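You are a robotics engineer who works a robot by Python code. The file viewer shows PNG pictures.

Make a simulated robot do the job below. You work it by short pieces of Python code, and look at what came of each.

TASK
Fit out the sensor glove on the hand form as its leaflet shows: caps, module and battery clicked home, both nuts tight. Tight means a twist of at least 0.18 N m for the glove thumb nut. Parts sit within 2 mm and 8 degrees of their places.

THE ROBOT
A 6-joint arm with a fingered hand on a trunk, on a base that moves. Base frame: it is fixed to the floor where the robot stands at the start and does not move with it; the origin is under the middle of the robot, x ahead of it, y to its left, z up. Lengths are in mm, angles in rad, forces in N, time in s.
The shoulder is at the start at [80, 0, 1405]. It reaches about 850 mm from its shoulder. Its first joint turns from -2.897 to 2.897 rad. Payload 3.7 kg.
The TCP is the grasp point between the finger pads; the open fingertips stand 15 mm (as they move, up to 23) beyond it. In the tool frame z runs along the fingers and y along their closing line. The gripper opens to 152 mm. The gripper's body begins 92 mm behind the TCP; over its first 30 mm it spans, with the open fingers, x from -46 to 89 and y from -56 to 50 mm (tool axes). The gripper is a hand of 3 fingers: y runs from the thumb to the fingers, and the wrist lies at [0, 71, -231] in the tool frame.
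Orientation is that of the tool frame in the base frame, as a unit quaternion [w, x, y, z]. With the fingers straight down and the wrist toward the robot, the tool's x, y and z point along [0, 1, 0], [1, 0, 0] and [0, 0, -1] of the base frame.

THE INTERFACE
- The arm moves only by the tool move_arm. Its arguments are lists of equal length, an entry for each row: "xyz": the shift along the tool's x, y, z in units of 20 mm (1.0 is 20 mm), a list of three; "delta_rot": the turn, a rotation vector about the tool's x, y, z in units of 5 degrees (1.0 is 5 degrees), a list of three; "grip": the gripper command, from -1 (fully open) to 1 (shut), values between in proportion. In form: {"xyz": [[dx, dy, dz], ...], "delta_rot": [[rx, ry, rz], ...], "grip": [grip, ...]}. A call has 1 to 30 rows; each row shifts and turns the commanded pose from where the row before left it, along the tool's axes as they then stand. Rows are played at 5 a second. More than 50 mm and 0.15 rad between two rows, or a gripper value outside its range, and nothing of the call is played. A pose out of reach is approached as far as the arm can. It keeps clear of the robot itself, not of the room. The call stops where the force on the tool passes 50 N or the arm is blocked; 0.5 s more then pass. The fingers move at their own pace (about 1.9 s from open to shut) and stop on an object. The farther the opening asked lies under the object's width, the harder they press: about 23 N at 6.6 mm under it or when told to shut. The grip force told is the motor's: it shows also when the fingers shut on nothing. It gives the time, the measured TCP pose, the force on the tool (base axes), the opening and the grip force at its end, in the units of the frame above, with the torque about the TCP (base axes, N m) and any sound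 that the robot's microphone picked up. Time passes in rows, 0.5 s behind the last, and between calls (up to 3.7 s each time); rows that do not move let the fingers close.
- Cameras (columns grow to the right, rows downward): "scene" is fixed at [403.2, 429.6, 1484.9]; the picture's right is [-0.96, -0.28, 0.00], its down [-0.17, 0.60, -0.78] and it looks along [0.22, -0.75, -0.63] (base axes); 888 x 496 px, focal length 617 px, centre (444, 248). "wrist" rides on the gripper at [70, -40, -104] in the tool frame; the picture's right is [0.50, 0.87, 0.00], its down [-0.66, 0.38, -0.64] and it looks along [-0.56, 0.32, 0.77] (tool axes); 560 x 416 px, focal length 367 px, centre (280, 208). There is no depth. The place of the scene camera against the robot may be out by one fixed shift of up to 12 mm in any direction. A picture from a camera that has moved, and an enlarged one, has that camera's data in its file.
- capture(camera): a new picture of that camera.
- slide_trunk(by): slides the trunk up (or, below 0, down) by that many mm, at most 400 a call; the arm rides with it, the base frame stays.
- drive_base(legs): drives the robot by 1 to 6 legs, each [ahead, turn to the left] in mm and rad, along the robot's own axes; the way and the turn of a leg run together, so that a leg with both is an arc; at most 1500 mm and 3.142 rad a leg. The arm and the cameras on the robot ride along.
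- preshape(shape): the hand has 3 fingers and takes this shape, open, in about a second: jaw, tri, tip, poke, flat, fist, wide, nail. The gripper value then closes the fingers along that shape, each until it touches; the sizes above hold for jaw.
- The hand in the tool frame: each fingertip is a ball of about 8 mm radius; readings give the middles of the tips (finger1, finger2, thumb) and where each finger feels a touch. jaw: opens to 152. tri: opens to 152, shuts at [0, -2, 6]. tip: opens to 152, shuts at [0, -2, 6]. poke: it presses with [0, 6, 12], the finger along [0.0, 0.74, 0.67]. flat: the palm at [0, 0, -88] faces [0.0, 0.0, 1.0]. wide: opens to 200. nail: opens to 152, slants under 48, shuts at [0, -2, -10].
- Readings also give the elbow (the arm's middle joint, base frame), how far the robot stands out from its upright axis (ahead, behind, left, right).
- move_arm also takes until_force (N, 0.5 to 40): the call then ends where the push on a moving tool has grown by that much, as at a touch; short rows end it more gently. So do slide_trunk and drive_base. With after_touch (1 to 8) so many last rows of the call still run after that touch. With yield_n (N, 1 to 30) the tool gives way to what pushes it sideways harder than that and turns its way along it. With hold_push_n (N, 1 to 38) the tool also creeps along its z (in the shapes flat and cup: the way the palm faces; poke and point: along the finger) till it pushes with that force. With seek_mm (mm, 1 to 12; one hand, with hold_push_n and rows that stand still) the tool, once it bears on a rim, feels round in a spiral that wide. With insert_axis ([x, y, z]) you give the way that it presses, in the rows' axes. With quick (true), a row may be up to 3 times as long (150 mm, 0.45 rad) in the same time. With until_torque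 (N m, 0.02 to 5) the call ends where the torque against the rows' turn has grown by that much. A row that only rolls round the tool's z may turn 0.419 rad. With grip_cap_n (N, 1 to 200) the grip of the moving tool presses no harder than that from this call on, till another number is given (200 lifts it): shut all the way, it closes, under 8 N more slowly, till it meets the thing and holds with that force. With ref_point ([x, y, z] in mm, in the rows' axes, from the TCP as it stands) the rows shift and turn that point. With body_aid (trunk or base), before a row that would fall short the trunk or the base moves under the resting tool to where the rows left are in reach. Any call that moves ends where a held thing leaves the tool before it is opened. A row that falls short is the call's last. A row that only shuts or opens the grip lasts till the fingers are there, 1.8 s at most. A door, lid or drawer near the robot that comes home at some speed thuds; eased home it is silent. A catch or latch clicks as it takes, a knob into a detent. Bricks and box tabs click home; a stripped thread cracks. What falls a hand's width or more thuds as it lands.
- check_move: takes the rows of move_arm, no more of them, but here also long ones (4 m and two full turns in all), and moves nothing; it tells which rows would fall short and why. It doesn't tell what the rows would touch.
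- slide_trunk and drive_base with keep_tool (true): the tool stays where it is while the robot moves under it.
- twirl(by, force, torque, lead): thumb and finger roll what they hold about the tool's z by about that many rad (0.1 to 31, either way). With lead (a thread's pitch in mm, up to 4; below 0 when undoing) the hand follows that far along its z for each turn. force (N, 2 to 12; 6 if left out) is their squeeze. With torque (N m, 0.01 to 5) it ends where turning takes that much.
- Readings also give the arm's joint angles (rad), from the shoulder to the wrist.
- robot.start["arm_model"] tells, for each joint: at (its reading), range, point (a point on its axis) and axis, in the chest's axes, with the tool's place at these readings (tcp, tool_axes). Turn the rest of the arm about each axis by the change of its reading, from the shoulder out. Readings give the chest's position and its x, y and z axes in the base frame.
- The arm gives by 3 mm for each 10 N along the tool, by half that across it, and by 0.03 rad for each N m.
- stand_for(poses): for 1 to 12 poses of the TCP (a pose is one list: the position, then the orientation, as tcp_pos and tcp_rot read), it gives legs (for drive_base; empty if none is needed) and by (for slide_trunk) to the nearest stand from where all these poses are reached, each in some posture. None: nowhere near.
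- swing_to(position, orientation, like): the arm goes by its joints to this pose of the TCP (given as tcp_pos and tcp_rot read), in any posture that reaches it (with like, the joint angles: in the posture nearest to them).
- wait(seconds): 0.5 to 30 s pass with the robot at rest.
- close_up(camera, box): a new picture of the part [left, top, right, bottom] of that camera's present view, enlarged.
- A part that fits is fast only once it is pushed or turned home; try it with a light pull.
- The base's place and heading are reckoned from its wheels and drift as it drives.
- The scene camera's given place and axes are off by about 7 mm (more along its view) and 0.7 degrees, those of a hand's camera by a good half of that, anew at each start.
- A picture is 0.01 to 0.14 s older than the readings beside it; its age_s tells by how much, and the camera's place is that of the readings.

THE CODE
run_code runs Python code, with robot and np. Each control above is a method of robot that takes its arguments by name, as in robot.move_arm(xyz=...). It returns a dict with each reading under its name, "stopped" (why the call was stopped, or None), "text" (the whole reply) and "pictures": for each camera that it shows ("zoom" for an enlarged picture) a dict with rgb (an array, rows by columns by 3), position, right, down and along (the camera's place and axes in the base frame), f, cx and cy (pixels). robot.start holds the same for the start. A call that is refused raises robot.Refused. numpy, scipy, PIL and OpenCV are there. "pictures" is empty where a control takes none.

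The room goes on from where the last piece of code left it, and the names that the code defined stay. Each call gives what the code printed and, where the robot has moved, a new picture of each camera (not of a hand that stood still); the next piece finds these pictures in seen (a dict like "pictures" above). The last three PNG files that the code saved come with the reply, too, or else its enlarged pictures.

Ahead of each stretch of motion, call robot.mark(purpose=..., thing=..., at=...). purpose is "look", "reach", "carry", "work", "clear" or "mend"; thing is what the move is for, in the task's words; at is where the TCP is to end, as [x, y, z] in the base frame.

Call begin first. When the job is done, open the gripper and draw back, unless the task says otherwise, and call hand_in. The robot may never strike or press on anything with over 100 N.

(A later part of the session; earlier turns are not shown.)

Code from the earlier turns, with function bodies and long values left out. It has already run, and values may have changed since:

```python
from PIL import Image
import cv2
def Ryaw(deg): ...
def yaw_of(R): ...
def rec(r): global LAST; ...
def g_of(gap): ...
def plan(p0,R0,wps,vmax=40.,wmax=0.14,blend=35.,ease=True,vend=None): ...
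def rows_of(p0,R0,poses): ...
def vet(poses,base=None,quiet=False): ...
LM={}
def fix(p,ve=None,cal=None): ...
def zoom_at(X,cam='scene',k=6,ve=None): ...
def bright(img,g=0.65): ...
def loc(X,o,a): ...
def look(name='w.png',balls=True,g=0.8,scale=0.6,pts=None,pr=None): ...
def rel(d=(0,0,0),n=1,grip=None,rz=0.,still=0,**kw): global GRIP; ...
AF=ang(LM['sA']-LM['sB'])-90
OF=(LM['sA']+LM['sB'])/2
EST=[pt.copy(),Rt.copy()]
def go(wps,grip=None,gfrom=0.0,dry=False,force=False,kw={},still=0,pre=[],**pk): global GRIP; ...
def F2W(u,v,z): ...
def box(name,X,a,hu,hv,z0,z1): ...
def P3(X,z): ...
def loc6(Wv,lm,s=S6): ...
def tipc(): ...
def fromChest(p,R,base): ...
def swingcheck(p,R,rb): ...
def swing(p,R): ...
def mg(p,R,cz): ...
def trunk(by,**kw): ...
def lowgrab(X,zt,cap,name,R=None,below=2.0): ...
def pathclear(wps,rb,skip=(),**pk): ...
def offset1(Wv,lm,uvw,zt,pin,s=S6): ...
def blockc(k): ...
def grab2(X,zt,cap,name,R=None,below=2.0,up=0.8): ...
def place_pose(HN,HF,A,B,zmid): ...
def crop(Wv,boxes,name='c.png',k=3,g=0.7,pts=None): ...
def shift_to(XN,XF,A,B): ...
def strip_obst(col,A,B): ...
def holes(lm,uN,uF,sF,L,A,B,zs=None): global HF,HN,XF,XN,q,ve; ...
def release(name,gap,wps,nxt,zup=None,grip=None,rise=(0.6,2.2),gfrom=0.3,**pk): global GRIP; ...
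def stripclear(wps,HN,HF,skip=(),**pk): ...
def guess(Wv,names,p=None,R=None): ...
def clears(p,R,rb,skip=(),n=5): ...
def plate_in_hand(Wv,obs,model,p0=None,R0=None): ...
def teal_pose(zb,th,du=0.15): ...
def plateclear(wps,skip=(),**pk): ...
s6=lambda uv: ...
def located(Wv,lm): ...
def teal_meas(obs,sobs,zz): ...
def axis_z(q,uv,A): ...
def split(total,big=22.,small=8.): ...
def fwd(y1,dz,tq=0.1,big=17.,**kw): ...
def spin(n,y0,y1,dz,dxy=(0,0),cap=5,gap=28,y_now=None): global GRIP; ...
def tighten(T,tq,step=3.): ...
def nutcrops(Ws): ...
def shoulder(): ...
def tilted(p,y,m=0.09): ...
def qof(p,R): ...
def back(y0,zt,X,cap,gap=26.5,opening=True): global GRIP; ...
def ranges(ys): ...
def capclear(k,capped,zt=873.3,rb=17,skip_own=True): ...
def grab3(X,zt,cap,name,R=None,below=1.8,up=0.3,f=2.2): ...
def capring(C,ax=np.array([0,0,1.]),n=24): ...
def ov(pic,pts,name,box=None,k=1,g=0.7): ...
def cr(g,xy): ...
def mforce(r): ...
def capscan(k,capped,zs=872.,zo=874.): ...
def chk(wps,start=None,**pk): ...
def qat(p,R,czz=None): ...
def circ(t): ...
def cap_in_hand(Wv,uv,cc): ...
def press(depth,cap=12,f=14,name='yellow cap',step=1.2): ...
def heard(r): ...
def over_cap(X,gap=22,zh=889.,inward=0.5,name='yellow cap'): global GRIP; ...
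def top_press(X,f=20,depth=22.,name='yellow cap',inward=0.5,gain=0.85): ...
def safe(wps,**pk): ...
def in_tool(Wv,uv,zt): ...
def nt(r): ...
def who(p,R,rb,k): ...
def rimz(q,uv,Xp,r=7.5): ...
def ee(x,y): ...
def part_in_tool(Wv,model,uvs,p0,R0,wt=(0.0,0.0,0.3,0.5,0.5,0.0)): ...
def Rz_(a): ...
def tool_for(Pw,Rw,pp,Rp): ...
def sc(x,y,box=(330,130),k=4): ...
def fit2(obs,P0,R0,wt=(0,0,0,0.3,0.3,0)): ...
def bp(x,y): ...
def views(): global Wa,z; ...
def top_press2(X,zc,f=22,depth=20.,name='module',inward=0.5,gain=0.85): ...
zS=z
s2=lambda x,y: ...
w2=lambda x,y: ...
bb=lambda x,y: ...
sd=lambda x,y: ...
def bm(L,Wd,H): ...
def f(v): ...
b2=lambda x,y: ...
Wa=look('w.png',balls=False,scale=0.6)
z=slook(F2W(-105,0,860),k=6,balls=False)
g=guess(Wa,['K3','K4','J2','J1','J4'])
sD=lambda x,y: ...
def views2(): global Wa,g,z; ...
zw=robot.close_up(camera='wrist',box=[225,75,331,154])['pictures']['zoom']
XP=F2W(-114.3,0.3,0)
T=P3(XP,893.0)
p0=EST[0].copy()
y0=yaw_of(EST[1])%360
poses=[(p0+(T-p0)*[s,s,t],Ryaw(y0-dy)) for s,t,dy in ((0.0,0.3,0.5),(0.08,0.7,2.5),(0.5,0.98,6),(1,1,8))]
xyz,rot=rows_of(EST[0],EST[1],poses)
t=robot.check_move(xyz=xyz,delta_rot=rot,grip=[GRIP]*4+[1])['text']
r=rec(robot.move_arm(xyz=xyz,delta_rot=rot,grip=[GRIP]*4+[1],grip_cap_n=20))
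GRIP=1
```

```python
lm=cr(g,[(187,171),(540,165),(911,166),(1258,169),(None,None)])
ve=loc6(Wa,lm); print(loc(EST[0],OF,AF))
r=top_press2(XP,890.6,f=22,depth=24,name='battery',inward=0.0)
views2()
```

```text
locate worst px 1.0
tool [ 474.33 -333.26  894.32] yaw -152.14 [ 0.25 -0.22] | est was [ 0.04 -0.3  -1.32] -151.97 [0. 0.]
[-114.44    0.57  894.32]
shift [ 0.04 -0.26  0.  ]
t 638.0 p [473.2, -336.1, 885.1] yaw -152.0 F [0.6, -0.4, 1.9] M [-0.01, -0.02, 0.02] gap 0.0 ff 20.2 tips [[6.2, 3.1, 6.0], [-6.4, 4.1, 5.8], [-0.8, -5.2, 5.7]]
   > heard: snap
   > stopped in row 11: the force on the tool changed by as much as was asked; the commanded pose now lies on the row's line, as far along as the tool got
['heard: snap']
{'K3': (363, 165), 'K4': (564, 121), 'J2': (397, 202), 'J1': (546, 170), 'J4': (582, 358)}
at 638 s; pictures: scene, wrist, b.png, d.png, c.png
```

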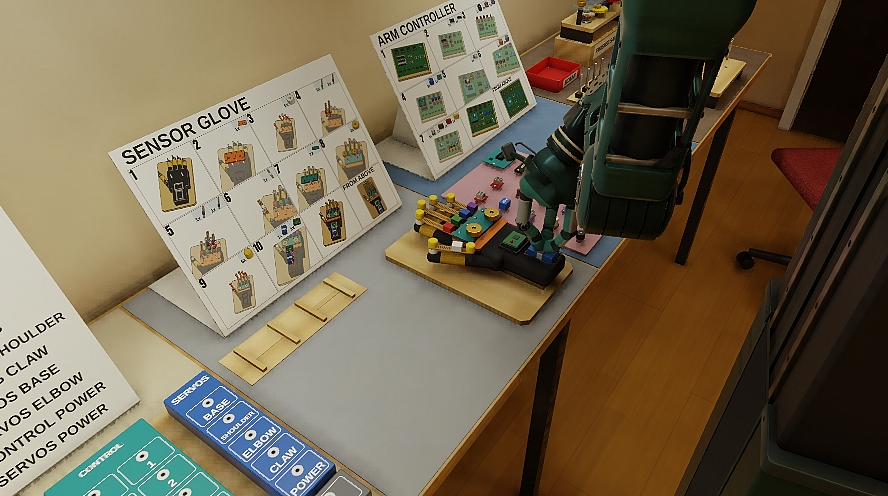

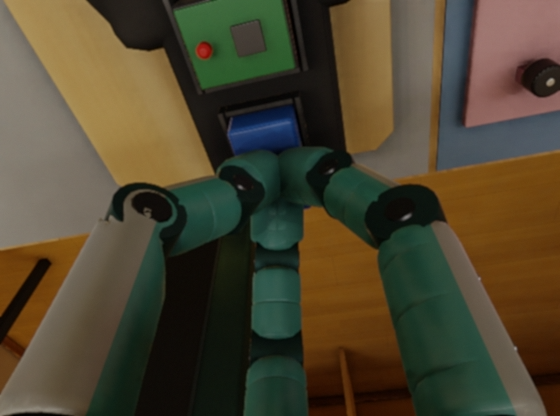

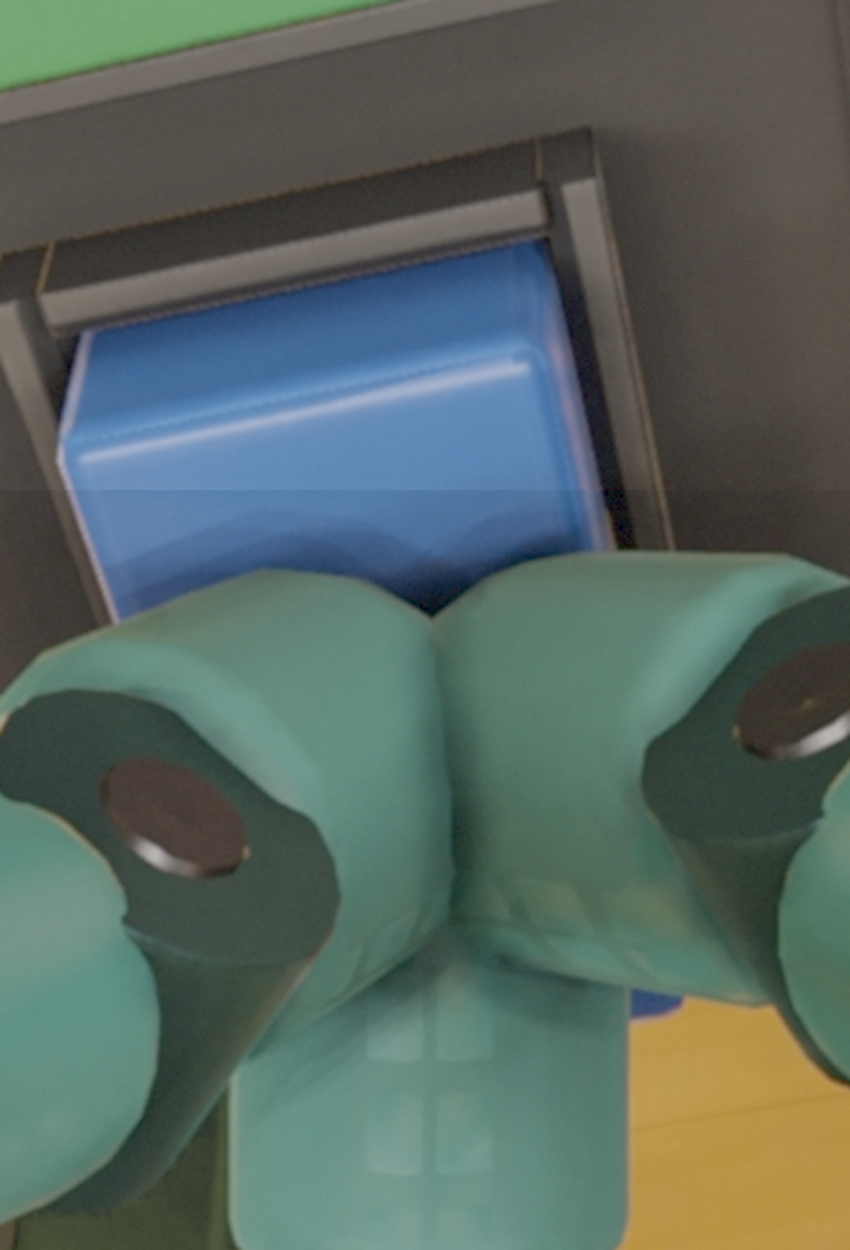

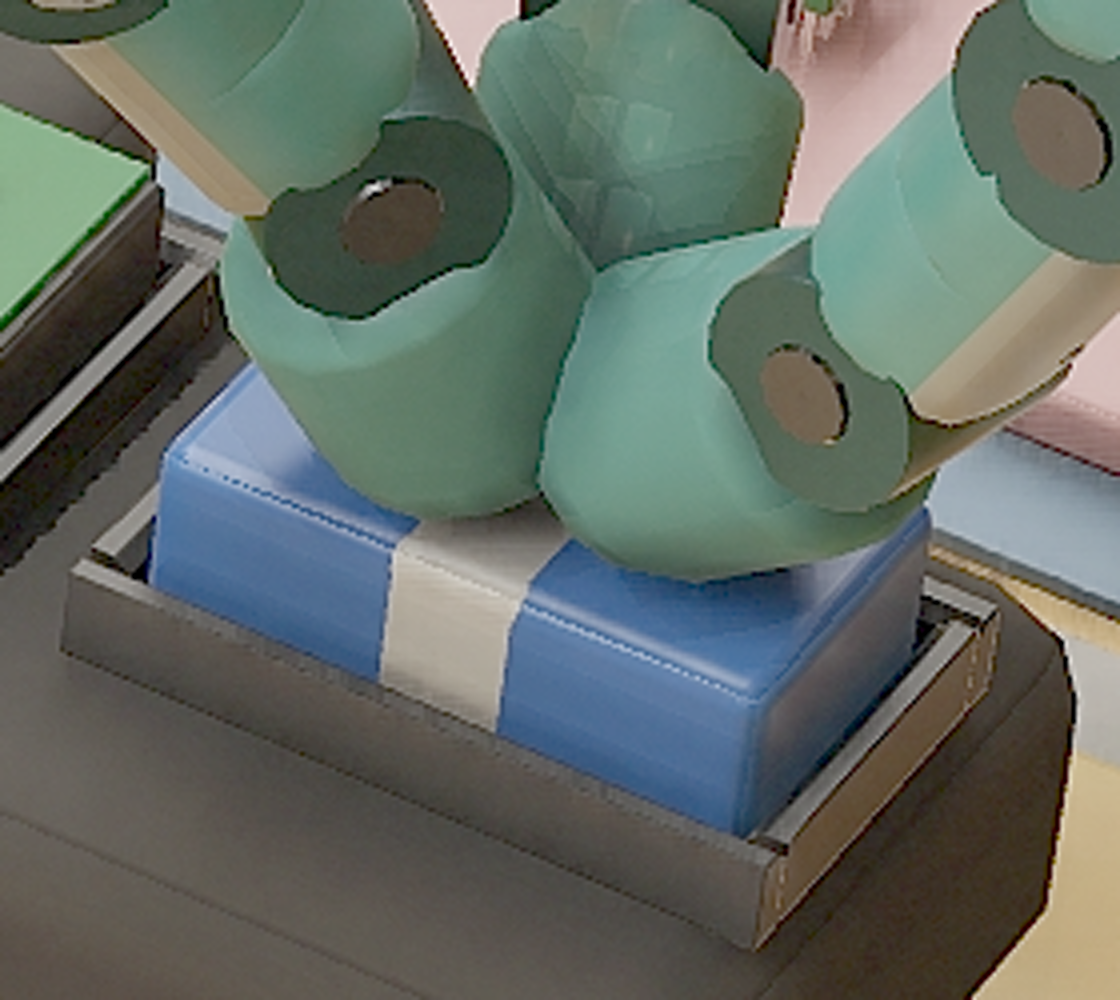

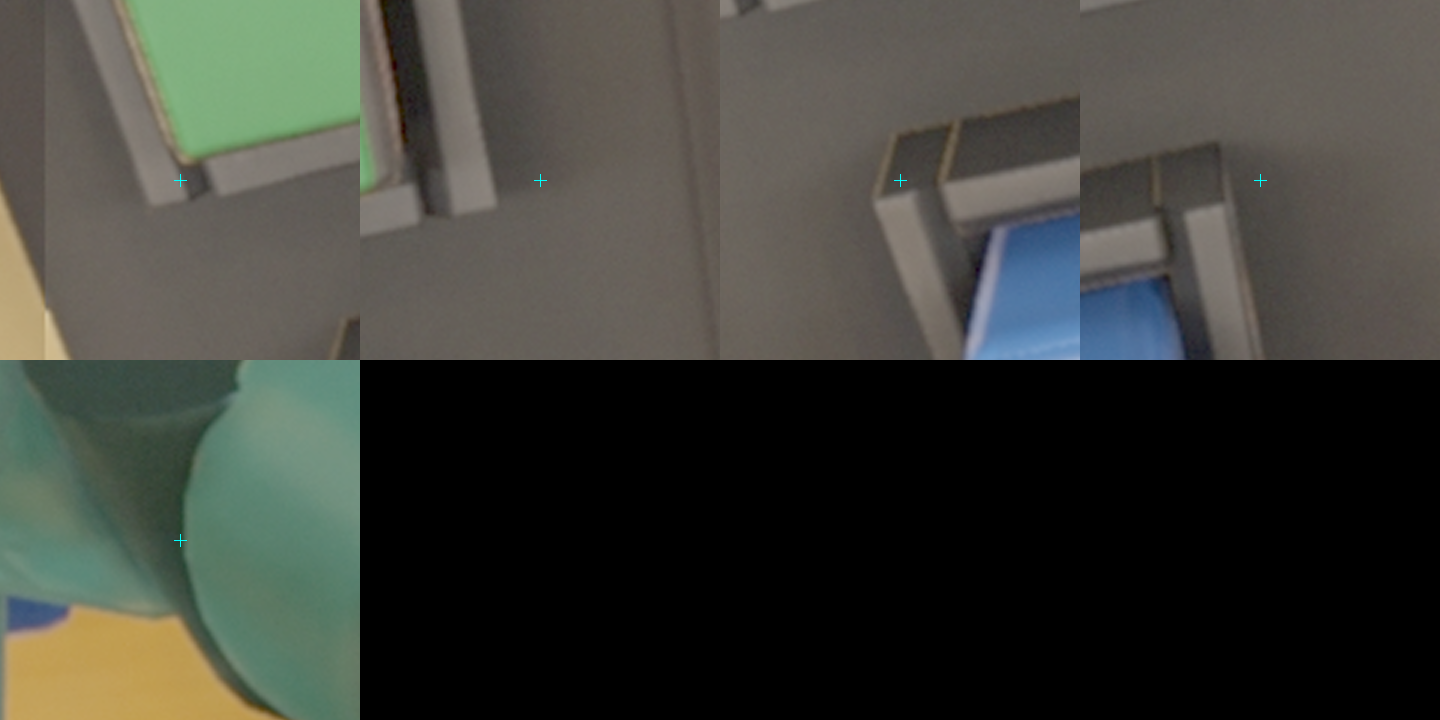

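```python
box('batt',F2W(-114.4,0.3,0),AF,22.2,12.7,851,868.6)
p0=EST[0].copy()
for T,y in [((490,-345,985),170),((500,-355,990),165),((480,-340,1000),160),((500,-360,1010),155)]:
    wps=[(p0+[0,0,22],204),(np.array(T,float),y)]
    P=plan(EST[0],EST[1],wps,vmax=30,wmax=0.14); print(T,y); vet(P); print(safe(wps))
```

```text
(490, -345, 985) 170
rows 7 min margin 0.15 at 1 max jump 0.16 q_end [ 1.32  0.06  0.    1.94  0.67 -1.71  2.08]
True
(500, -355, 990) 165
rows 8 min margin 0.15 at 1 max jump 0.15 q_end [ 1.28  0.08  0.    1.94  0.62 -1.66  2.18]
True
(480, -340, 1000) 160
rows 9 min margin 0.15 at 1 max jump 0.13 q_end [ 1.33  0.03  0.    2.04  0.61 -1.68  2.24]
True
(500, -360, 1010) 155
rows 9 min margin 0.15 at 0 max jump 0.15 q_end [ 1.27  0.09  0.    2.01  0.55 -1.63  2.37]
True
at 638 s; pictures: scene, wrist
```

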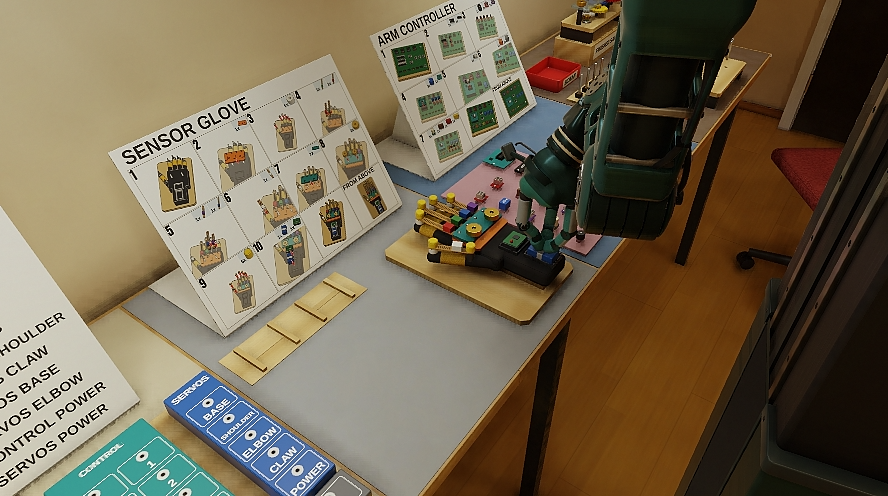

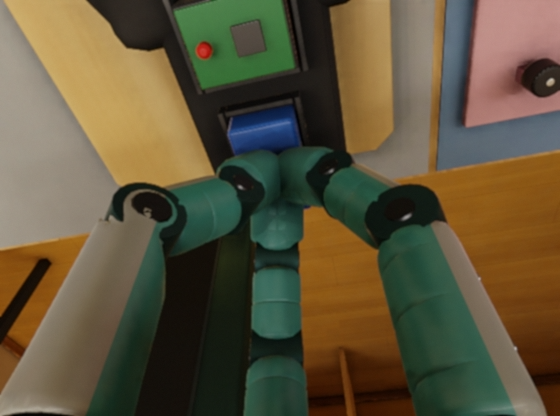

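```python
def zsave(box,name,k=1.5,g=0.7):
    p=robot.close_up(camera='scene',box=box)['pictures']['zoom']
    Image.fromarray(cv2.resize(bright(np.asarray(p['rgb']),g),None,fx=k,fy=k,interpolation=cv2.INTER_CUBIC)).save(name); return p
zA=zsave([400,185,570,280],'a.png')
zsave([300,165,420,250],'b.png',g=0.9)
zsave([215,215,345,315],'d.png',g=0.9);
```

```text
at 638 s; pictures: a.png, b.png, d.png
```

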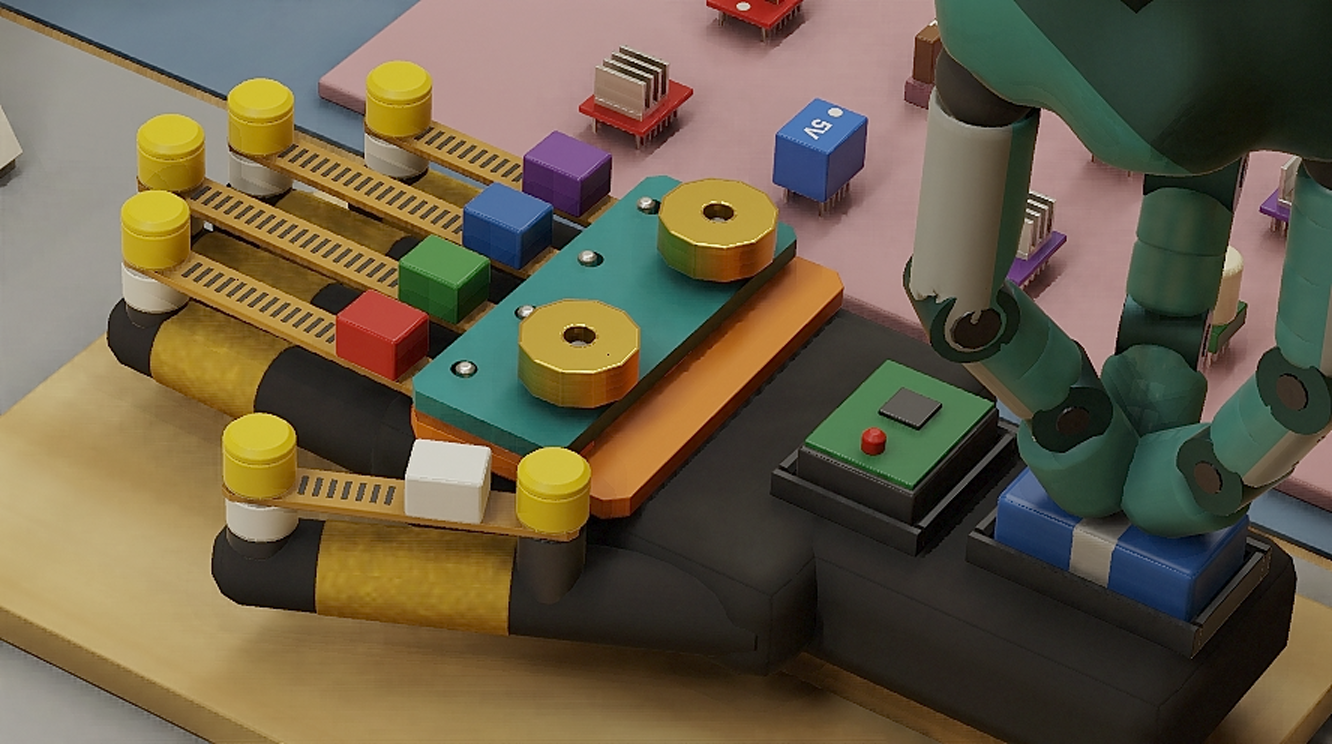

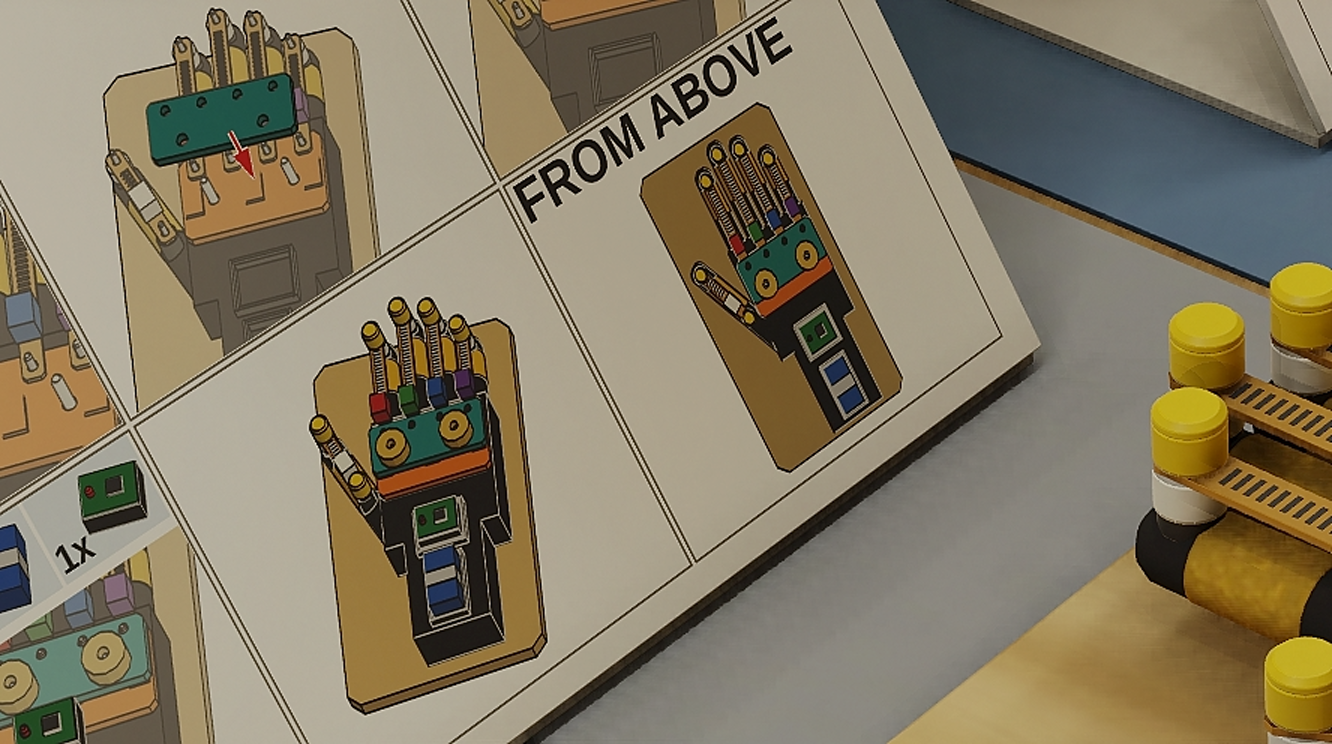

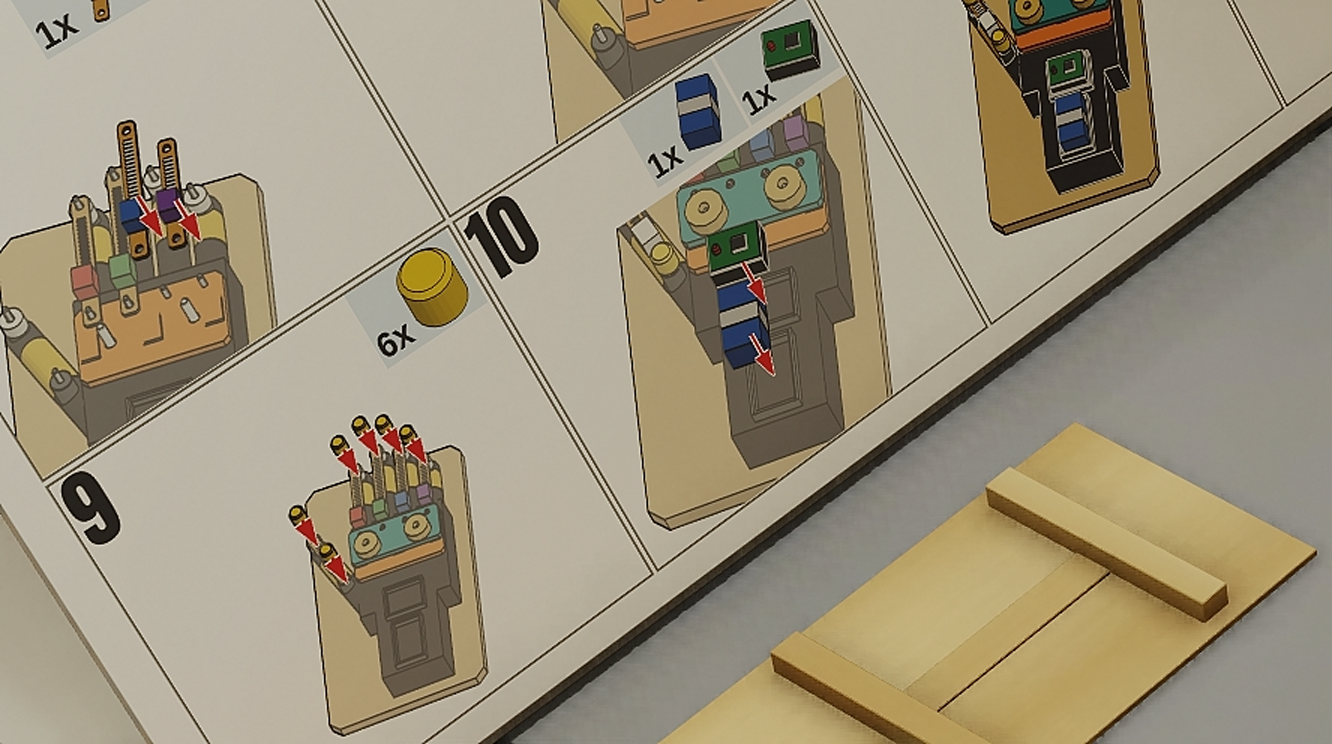

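```python
T=np.array([500,-355,990.]); wps=[(p0+[0,0,24],204),(T,165)]
assert safe(wps)
robot.mark(purpose='clear',thing='sensor glove',at=[float(x) for x in T])
r=go(wps,grip=-1,gfrom=0.2,vmax=26,wmax=0.12,still=1)
print(heard(r))
Wa=look('w.png',balls=False,scale=0.75)
zA=zsave([400,185,580,290],'a.png')
```

```text
rows 9 min margin 0.14 at 1 max jump 0.13 q_end [ 1.28  0.08  0.    1.94  0.62 -1.66  2.18]
t 640.1 p [498.1, -358.2, 990.9] yaw 164.9 F [0.0, 0.1, 0.1] M [0.0, 0.02, 0.02] gap 151.0 ff 0.0 tips [[72.7, 41.7, 5.2], [-73.0, 42.6, 5.9], [0.5, -83.8, 5.9]]
   read-est [-1.55 -3.08  0.46] [-0.18 -0.25 -0.12]
[]
at 640 s; pictures: scene, wrist, w.png, a.png
```

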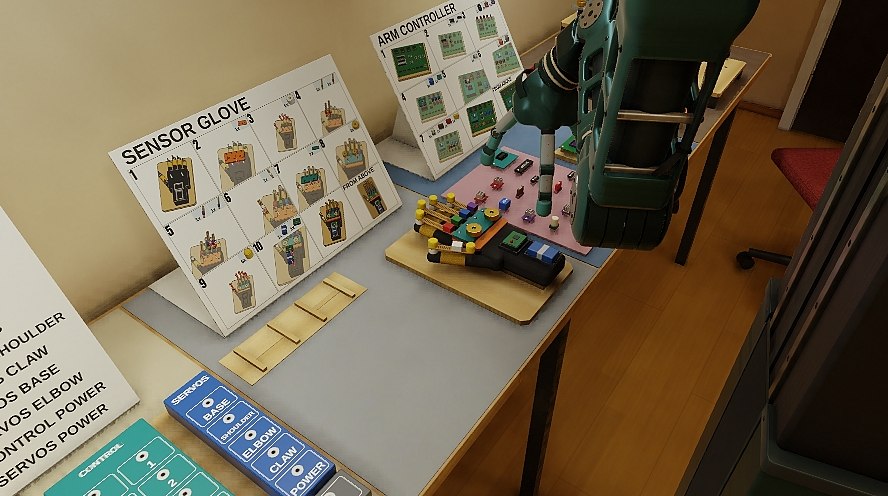

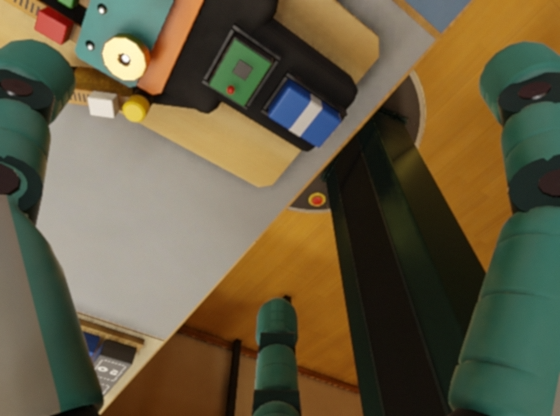

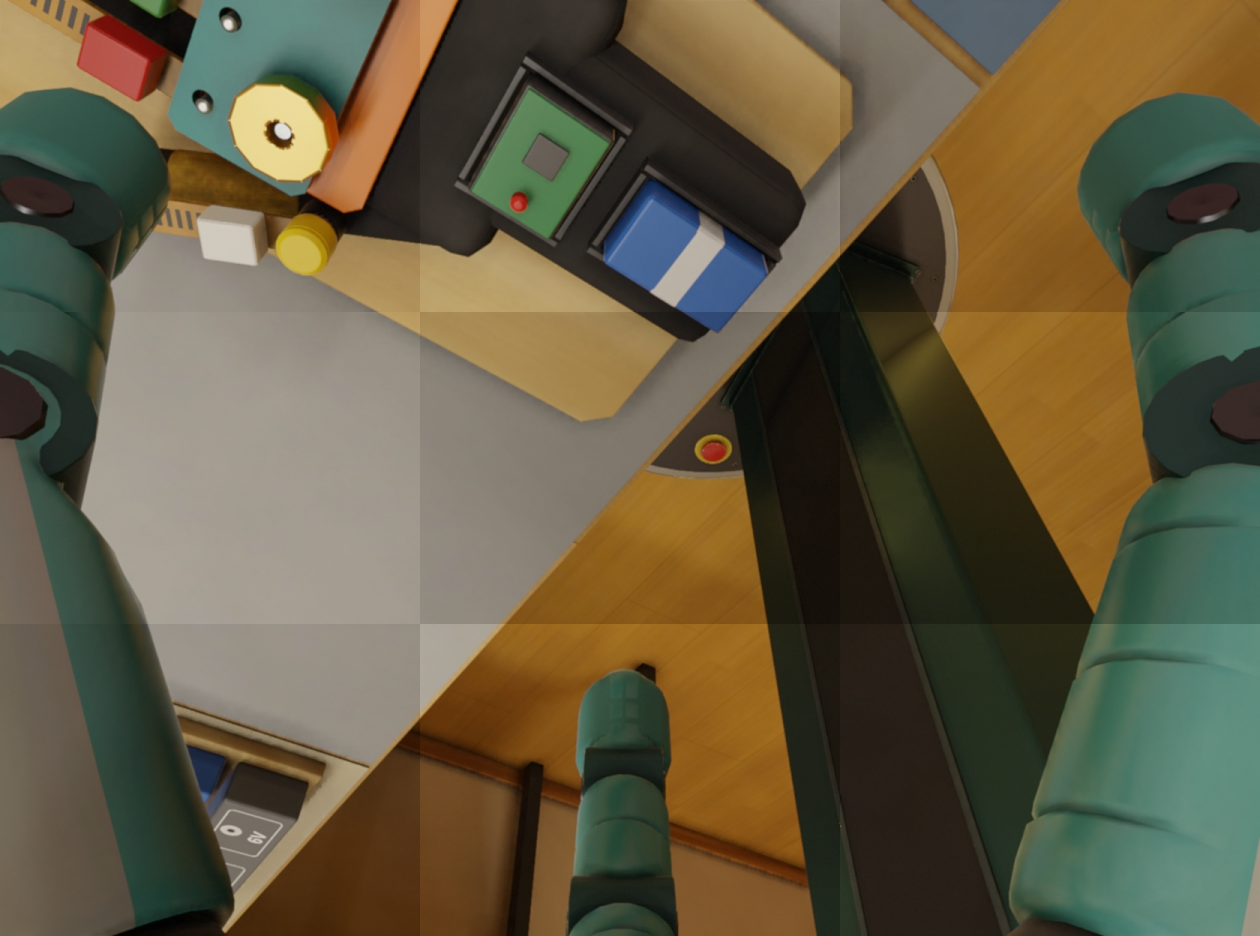

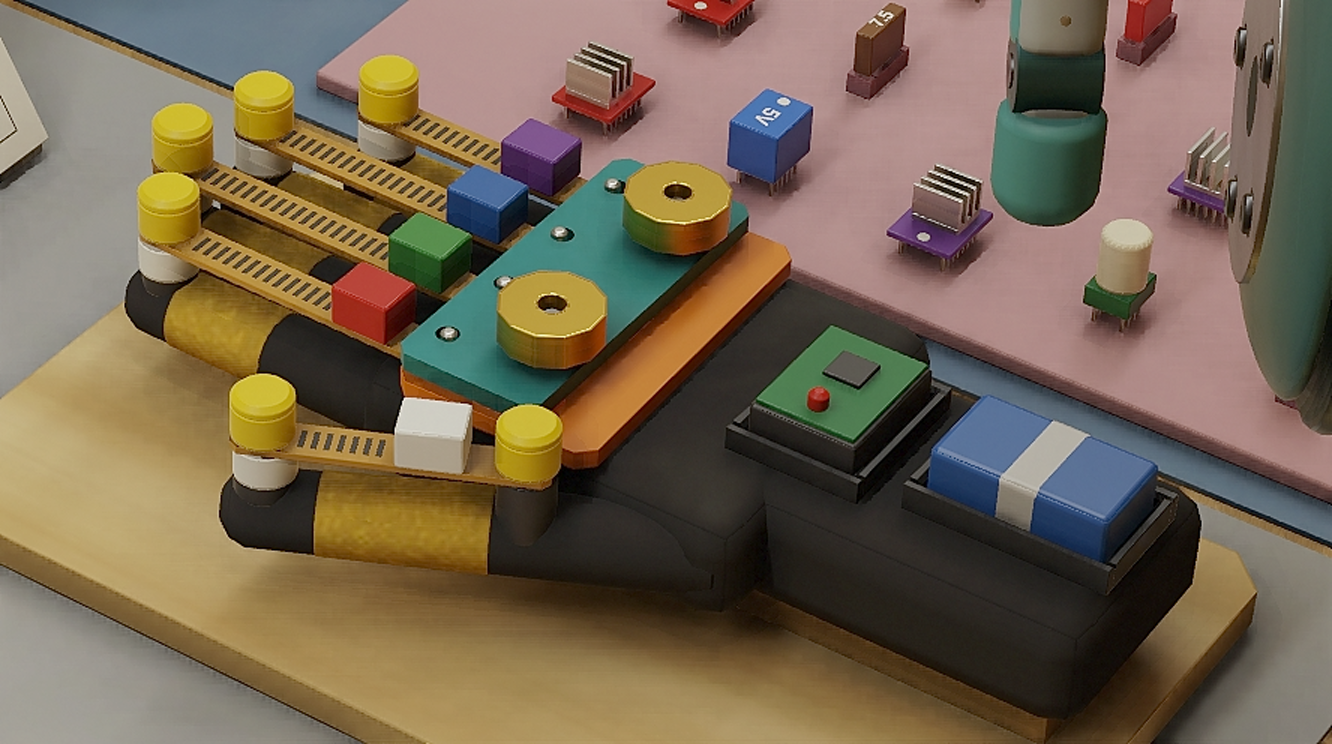

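```python
zF=zoom_at(F2W(-105,0,860),k=6); zf=fix(zF)
pts=[F2W(-114.4+sx*22.05,0.32+sy*12.55,851.6+16.1) for sx in(-1,1) for sy in(-1,1)]+[F2W(-62.3+sx*12.9,0.15+sy*16.8,865.0) for sx in(-1,1) for sy in(-1,1)]+[LM[k] for k in ('J2','J3','K2','K3')]
ov(zf,pts,'d.png',box=(190,110,610,370),k=3,g=0.6)
zC=zoom_at(np.mean([LM[k] for k in ('tT','tR','tL','tI','tM','tB')],0),k=6)
ov(fix(zC),[LM[k] for k in ('tT','tR','tL','tI','tM','tB')],'b.png',k=1.5,g=0.7)
s0=np.asarray(robot.start['pictures']['scene']['rgb']); s1=np.asarray(robot.capture(camera='scene')['pictures']['scene']['rgb'])
Image.fromarray(cv2.resize(np.vstack([s0,s1]),None,fx=1.3,fy=1.3,interpolation=cv2.INTER_CUBIC)).save('a.png')
```

```text
at 640 s; pictures: d.png, b.png, a.png
```

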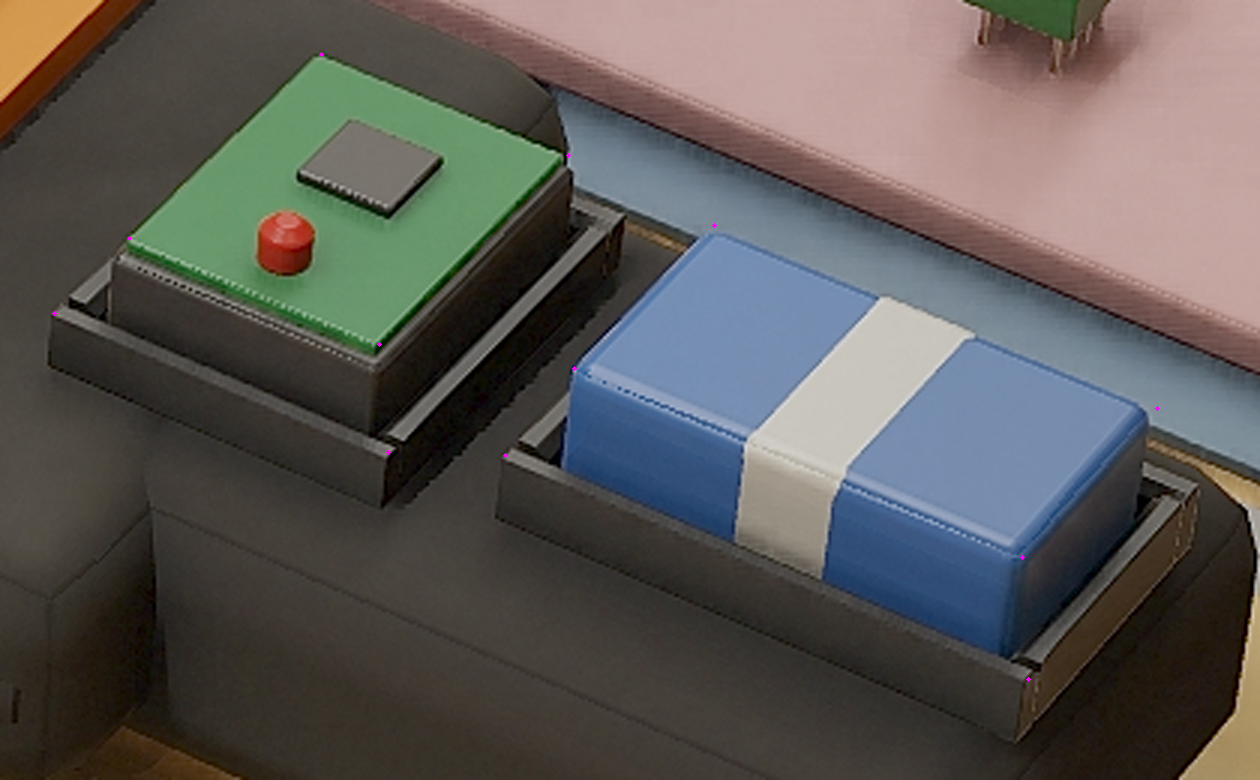

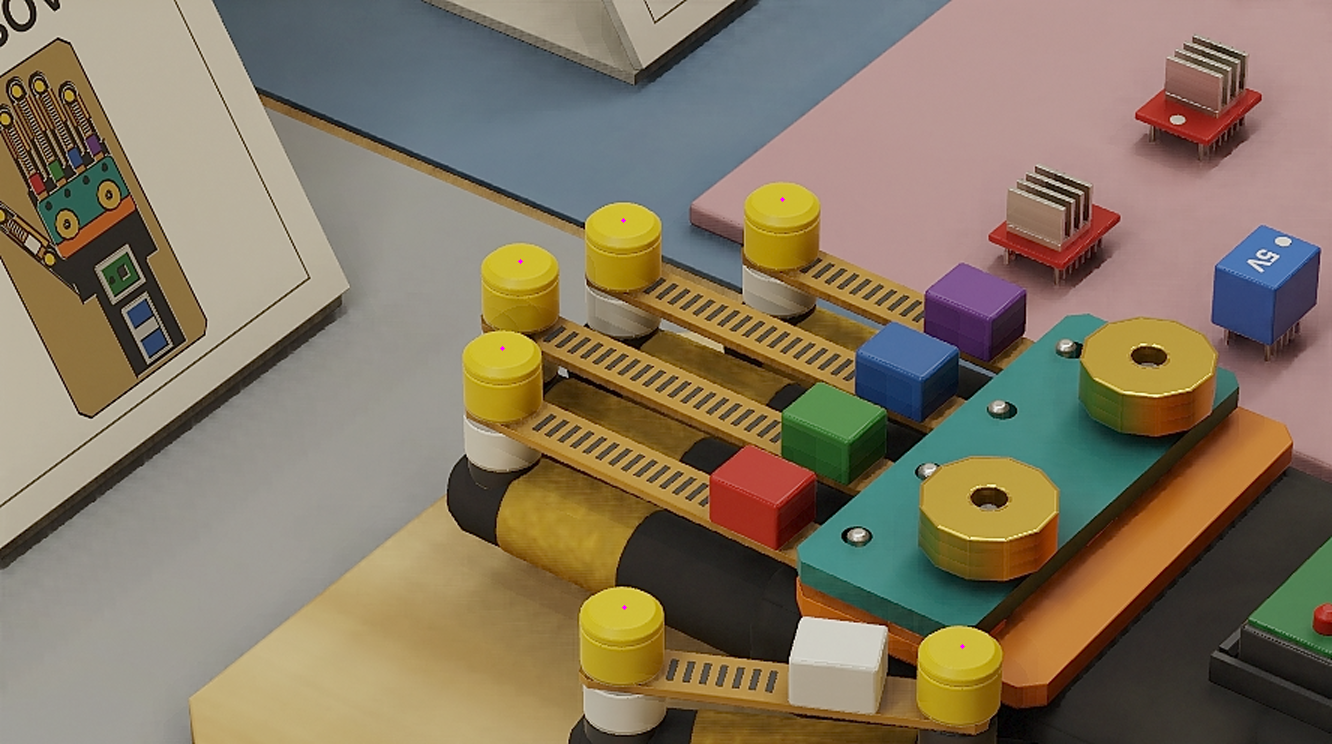

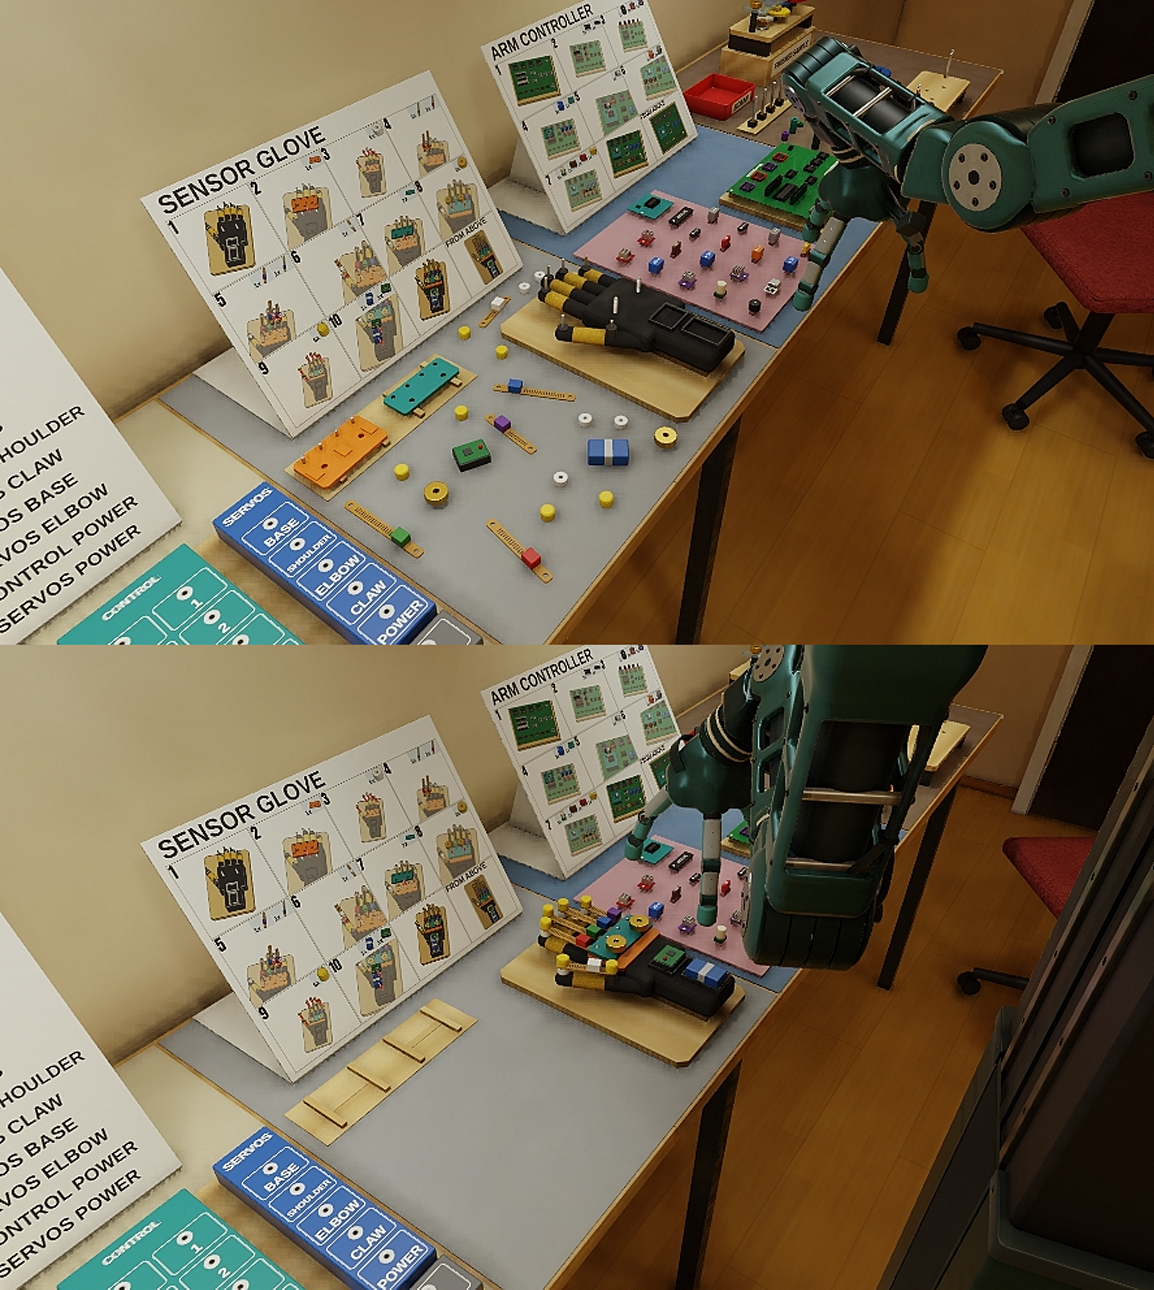

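Request:
hand_in()

```text
Handed in.
```

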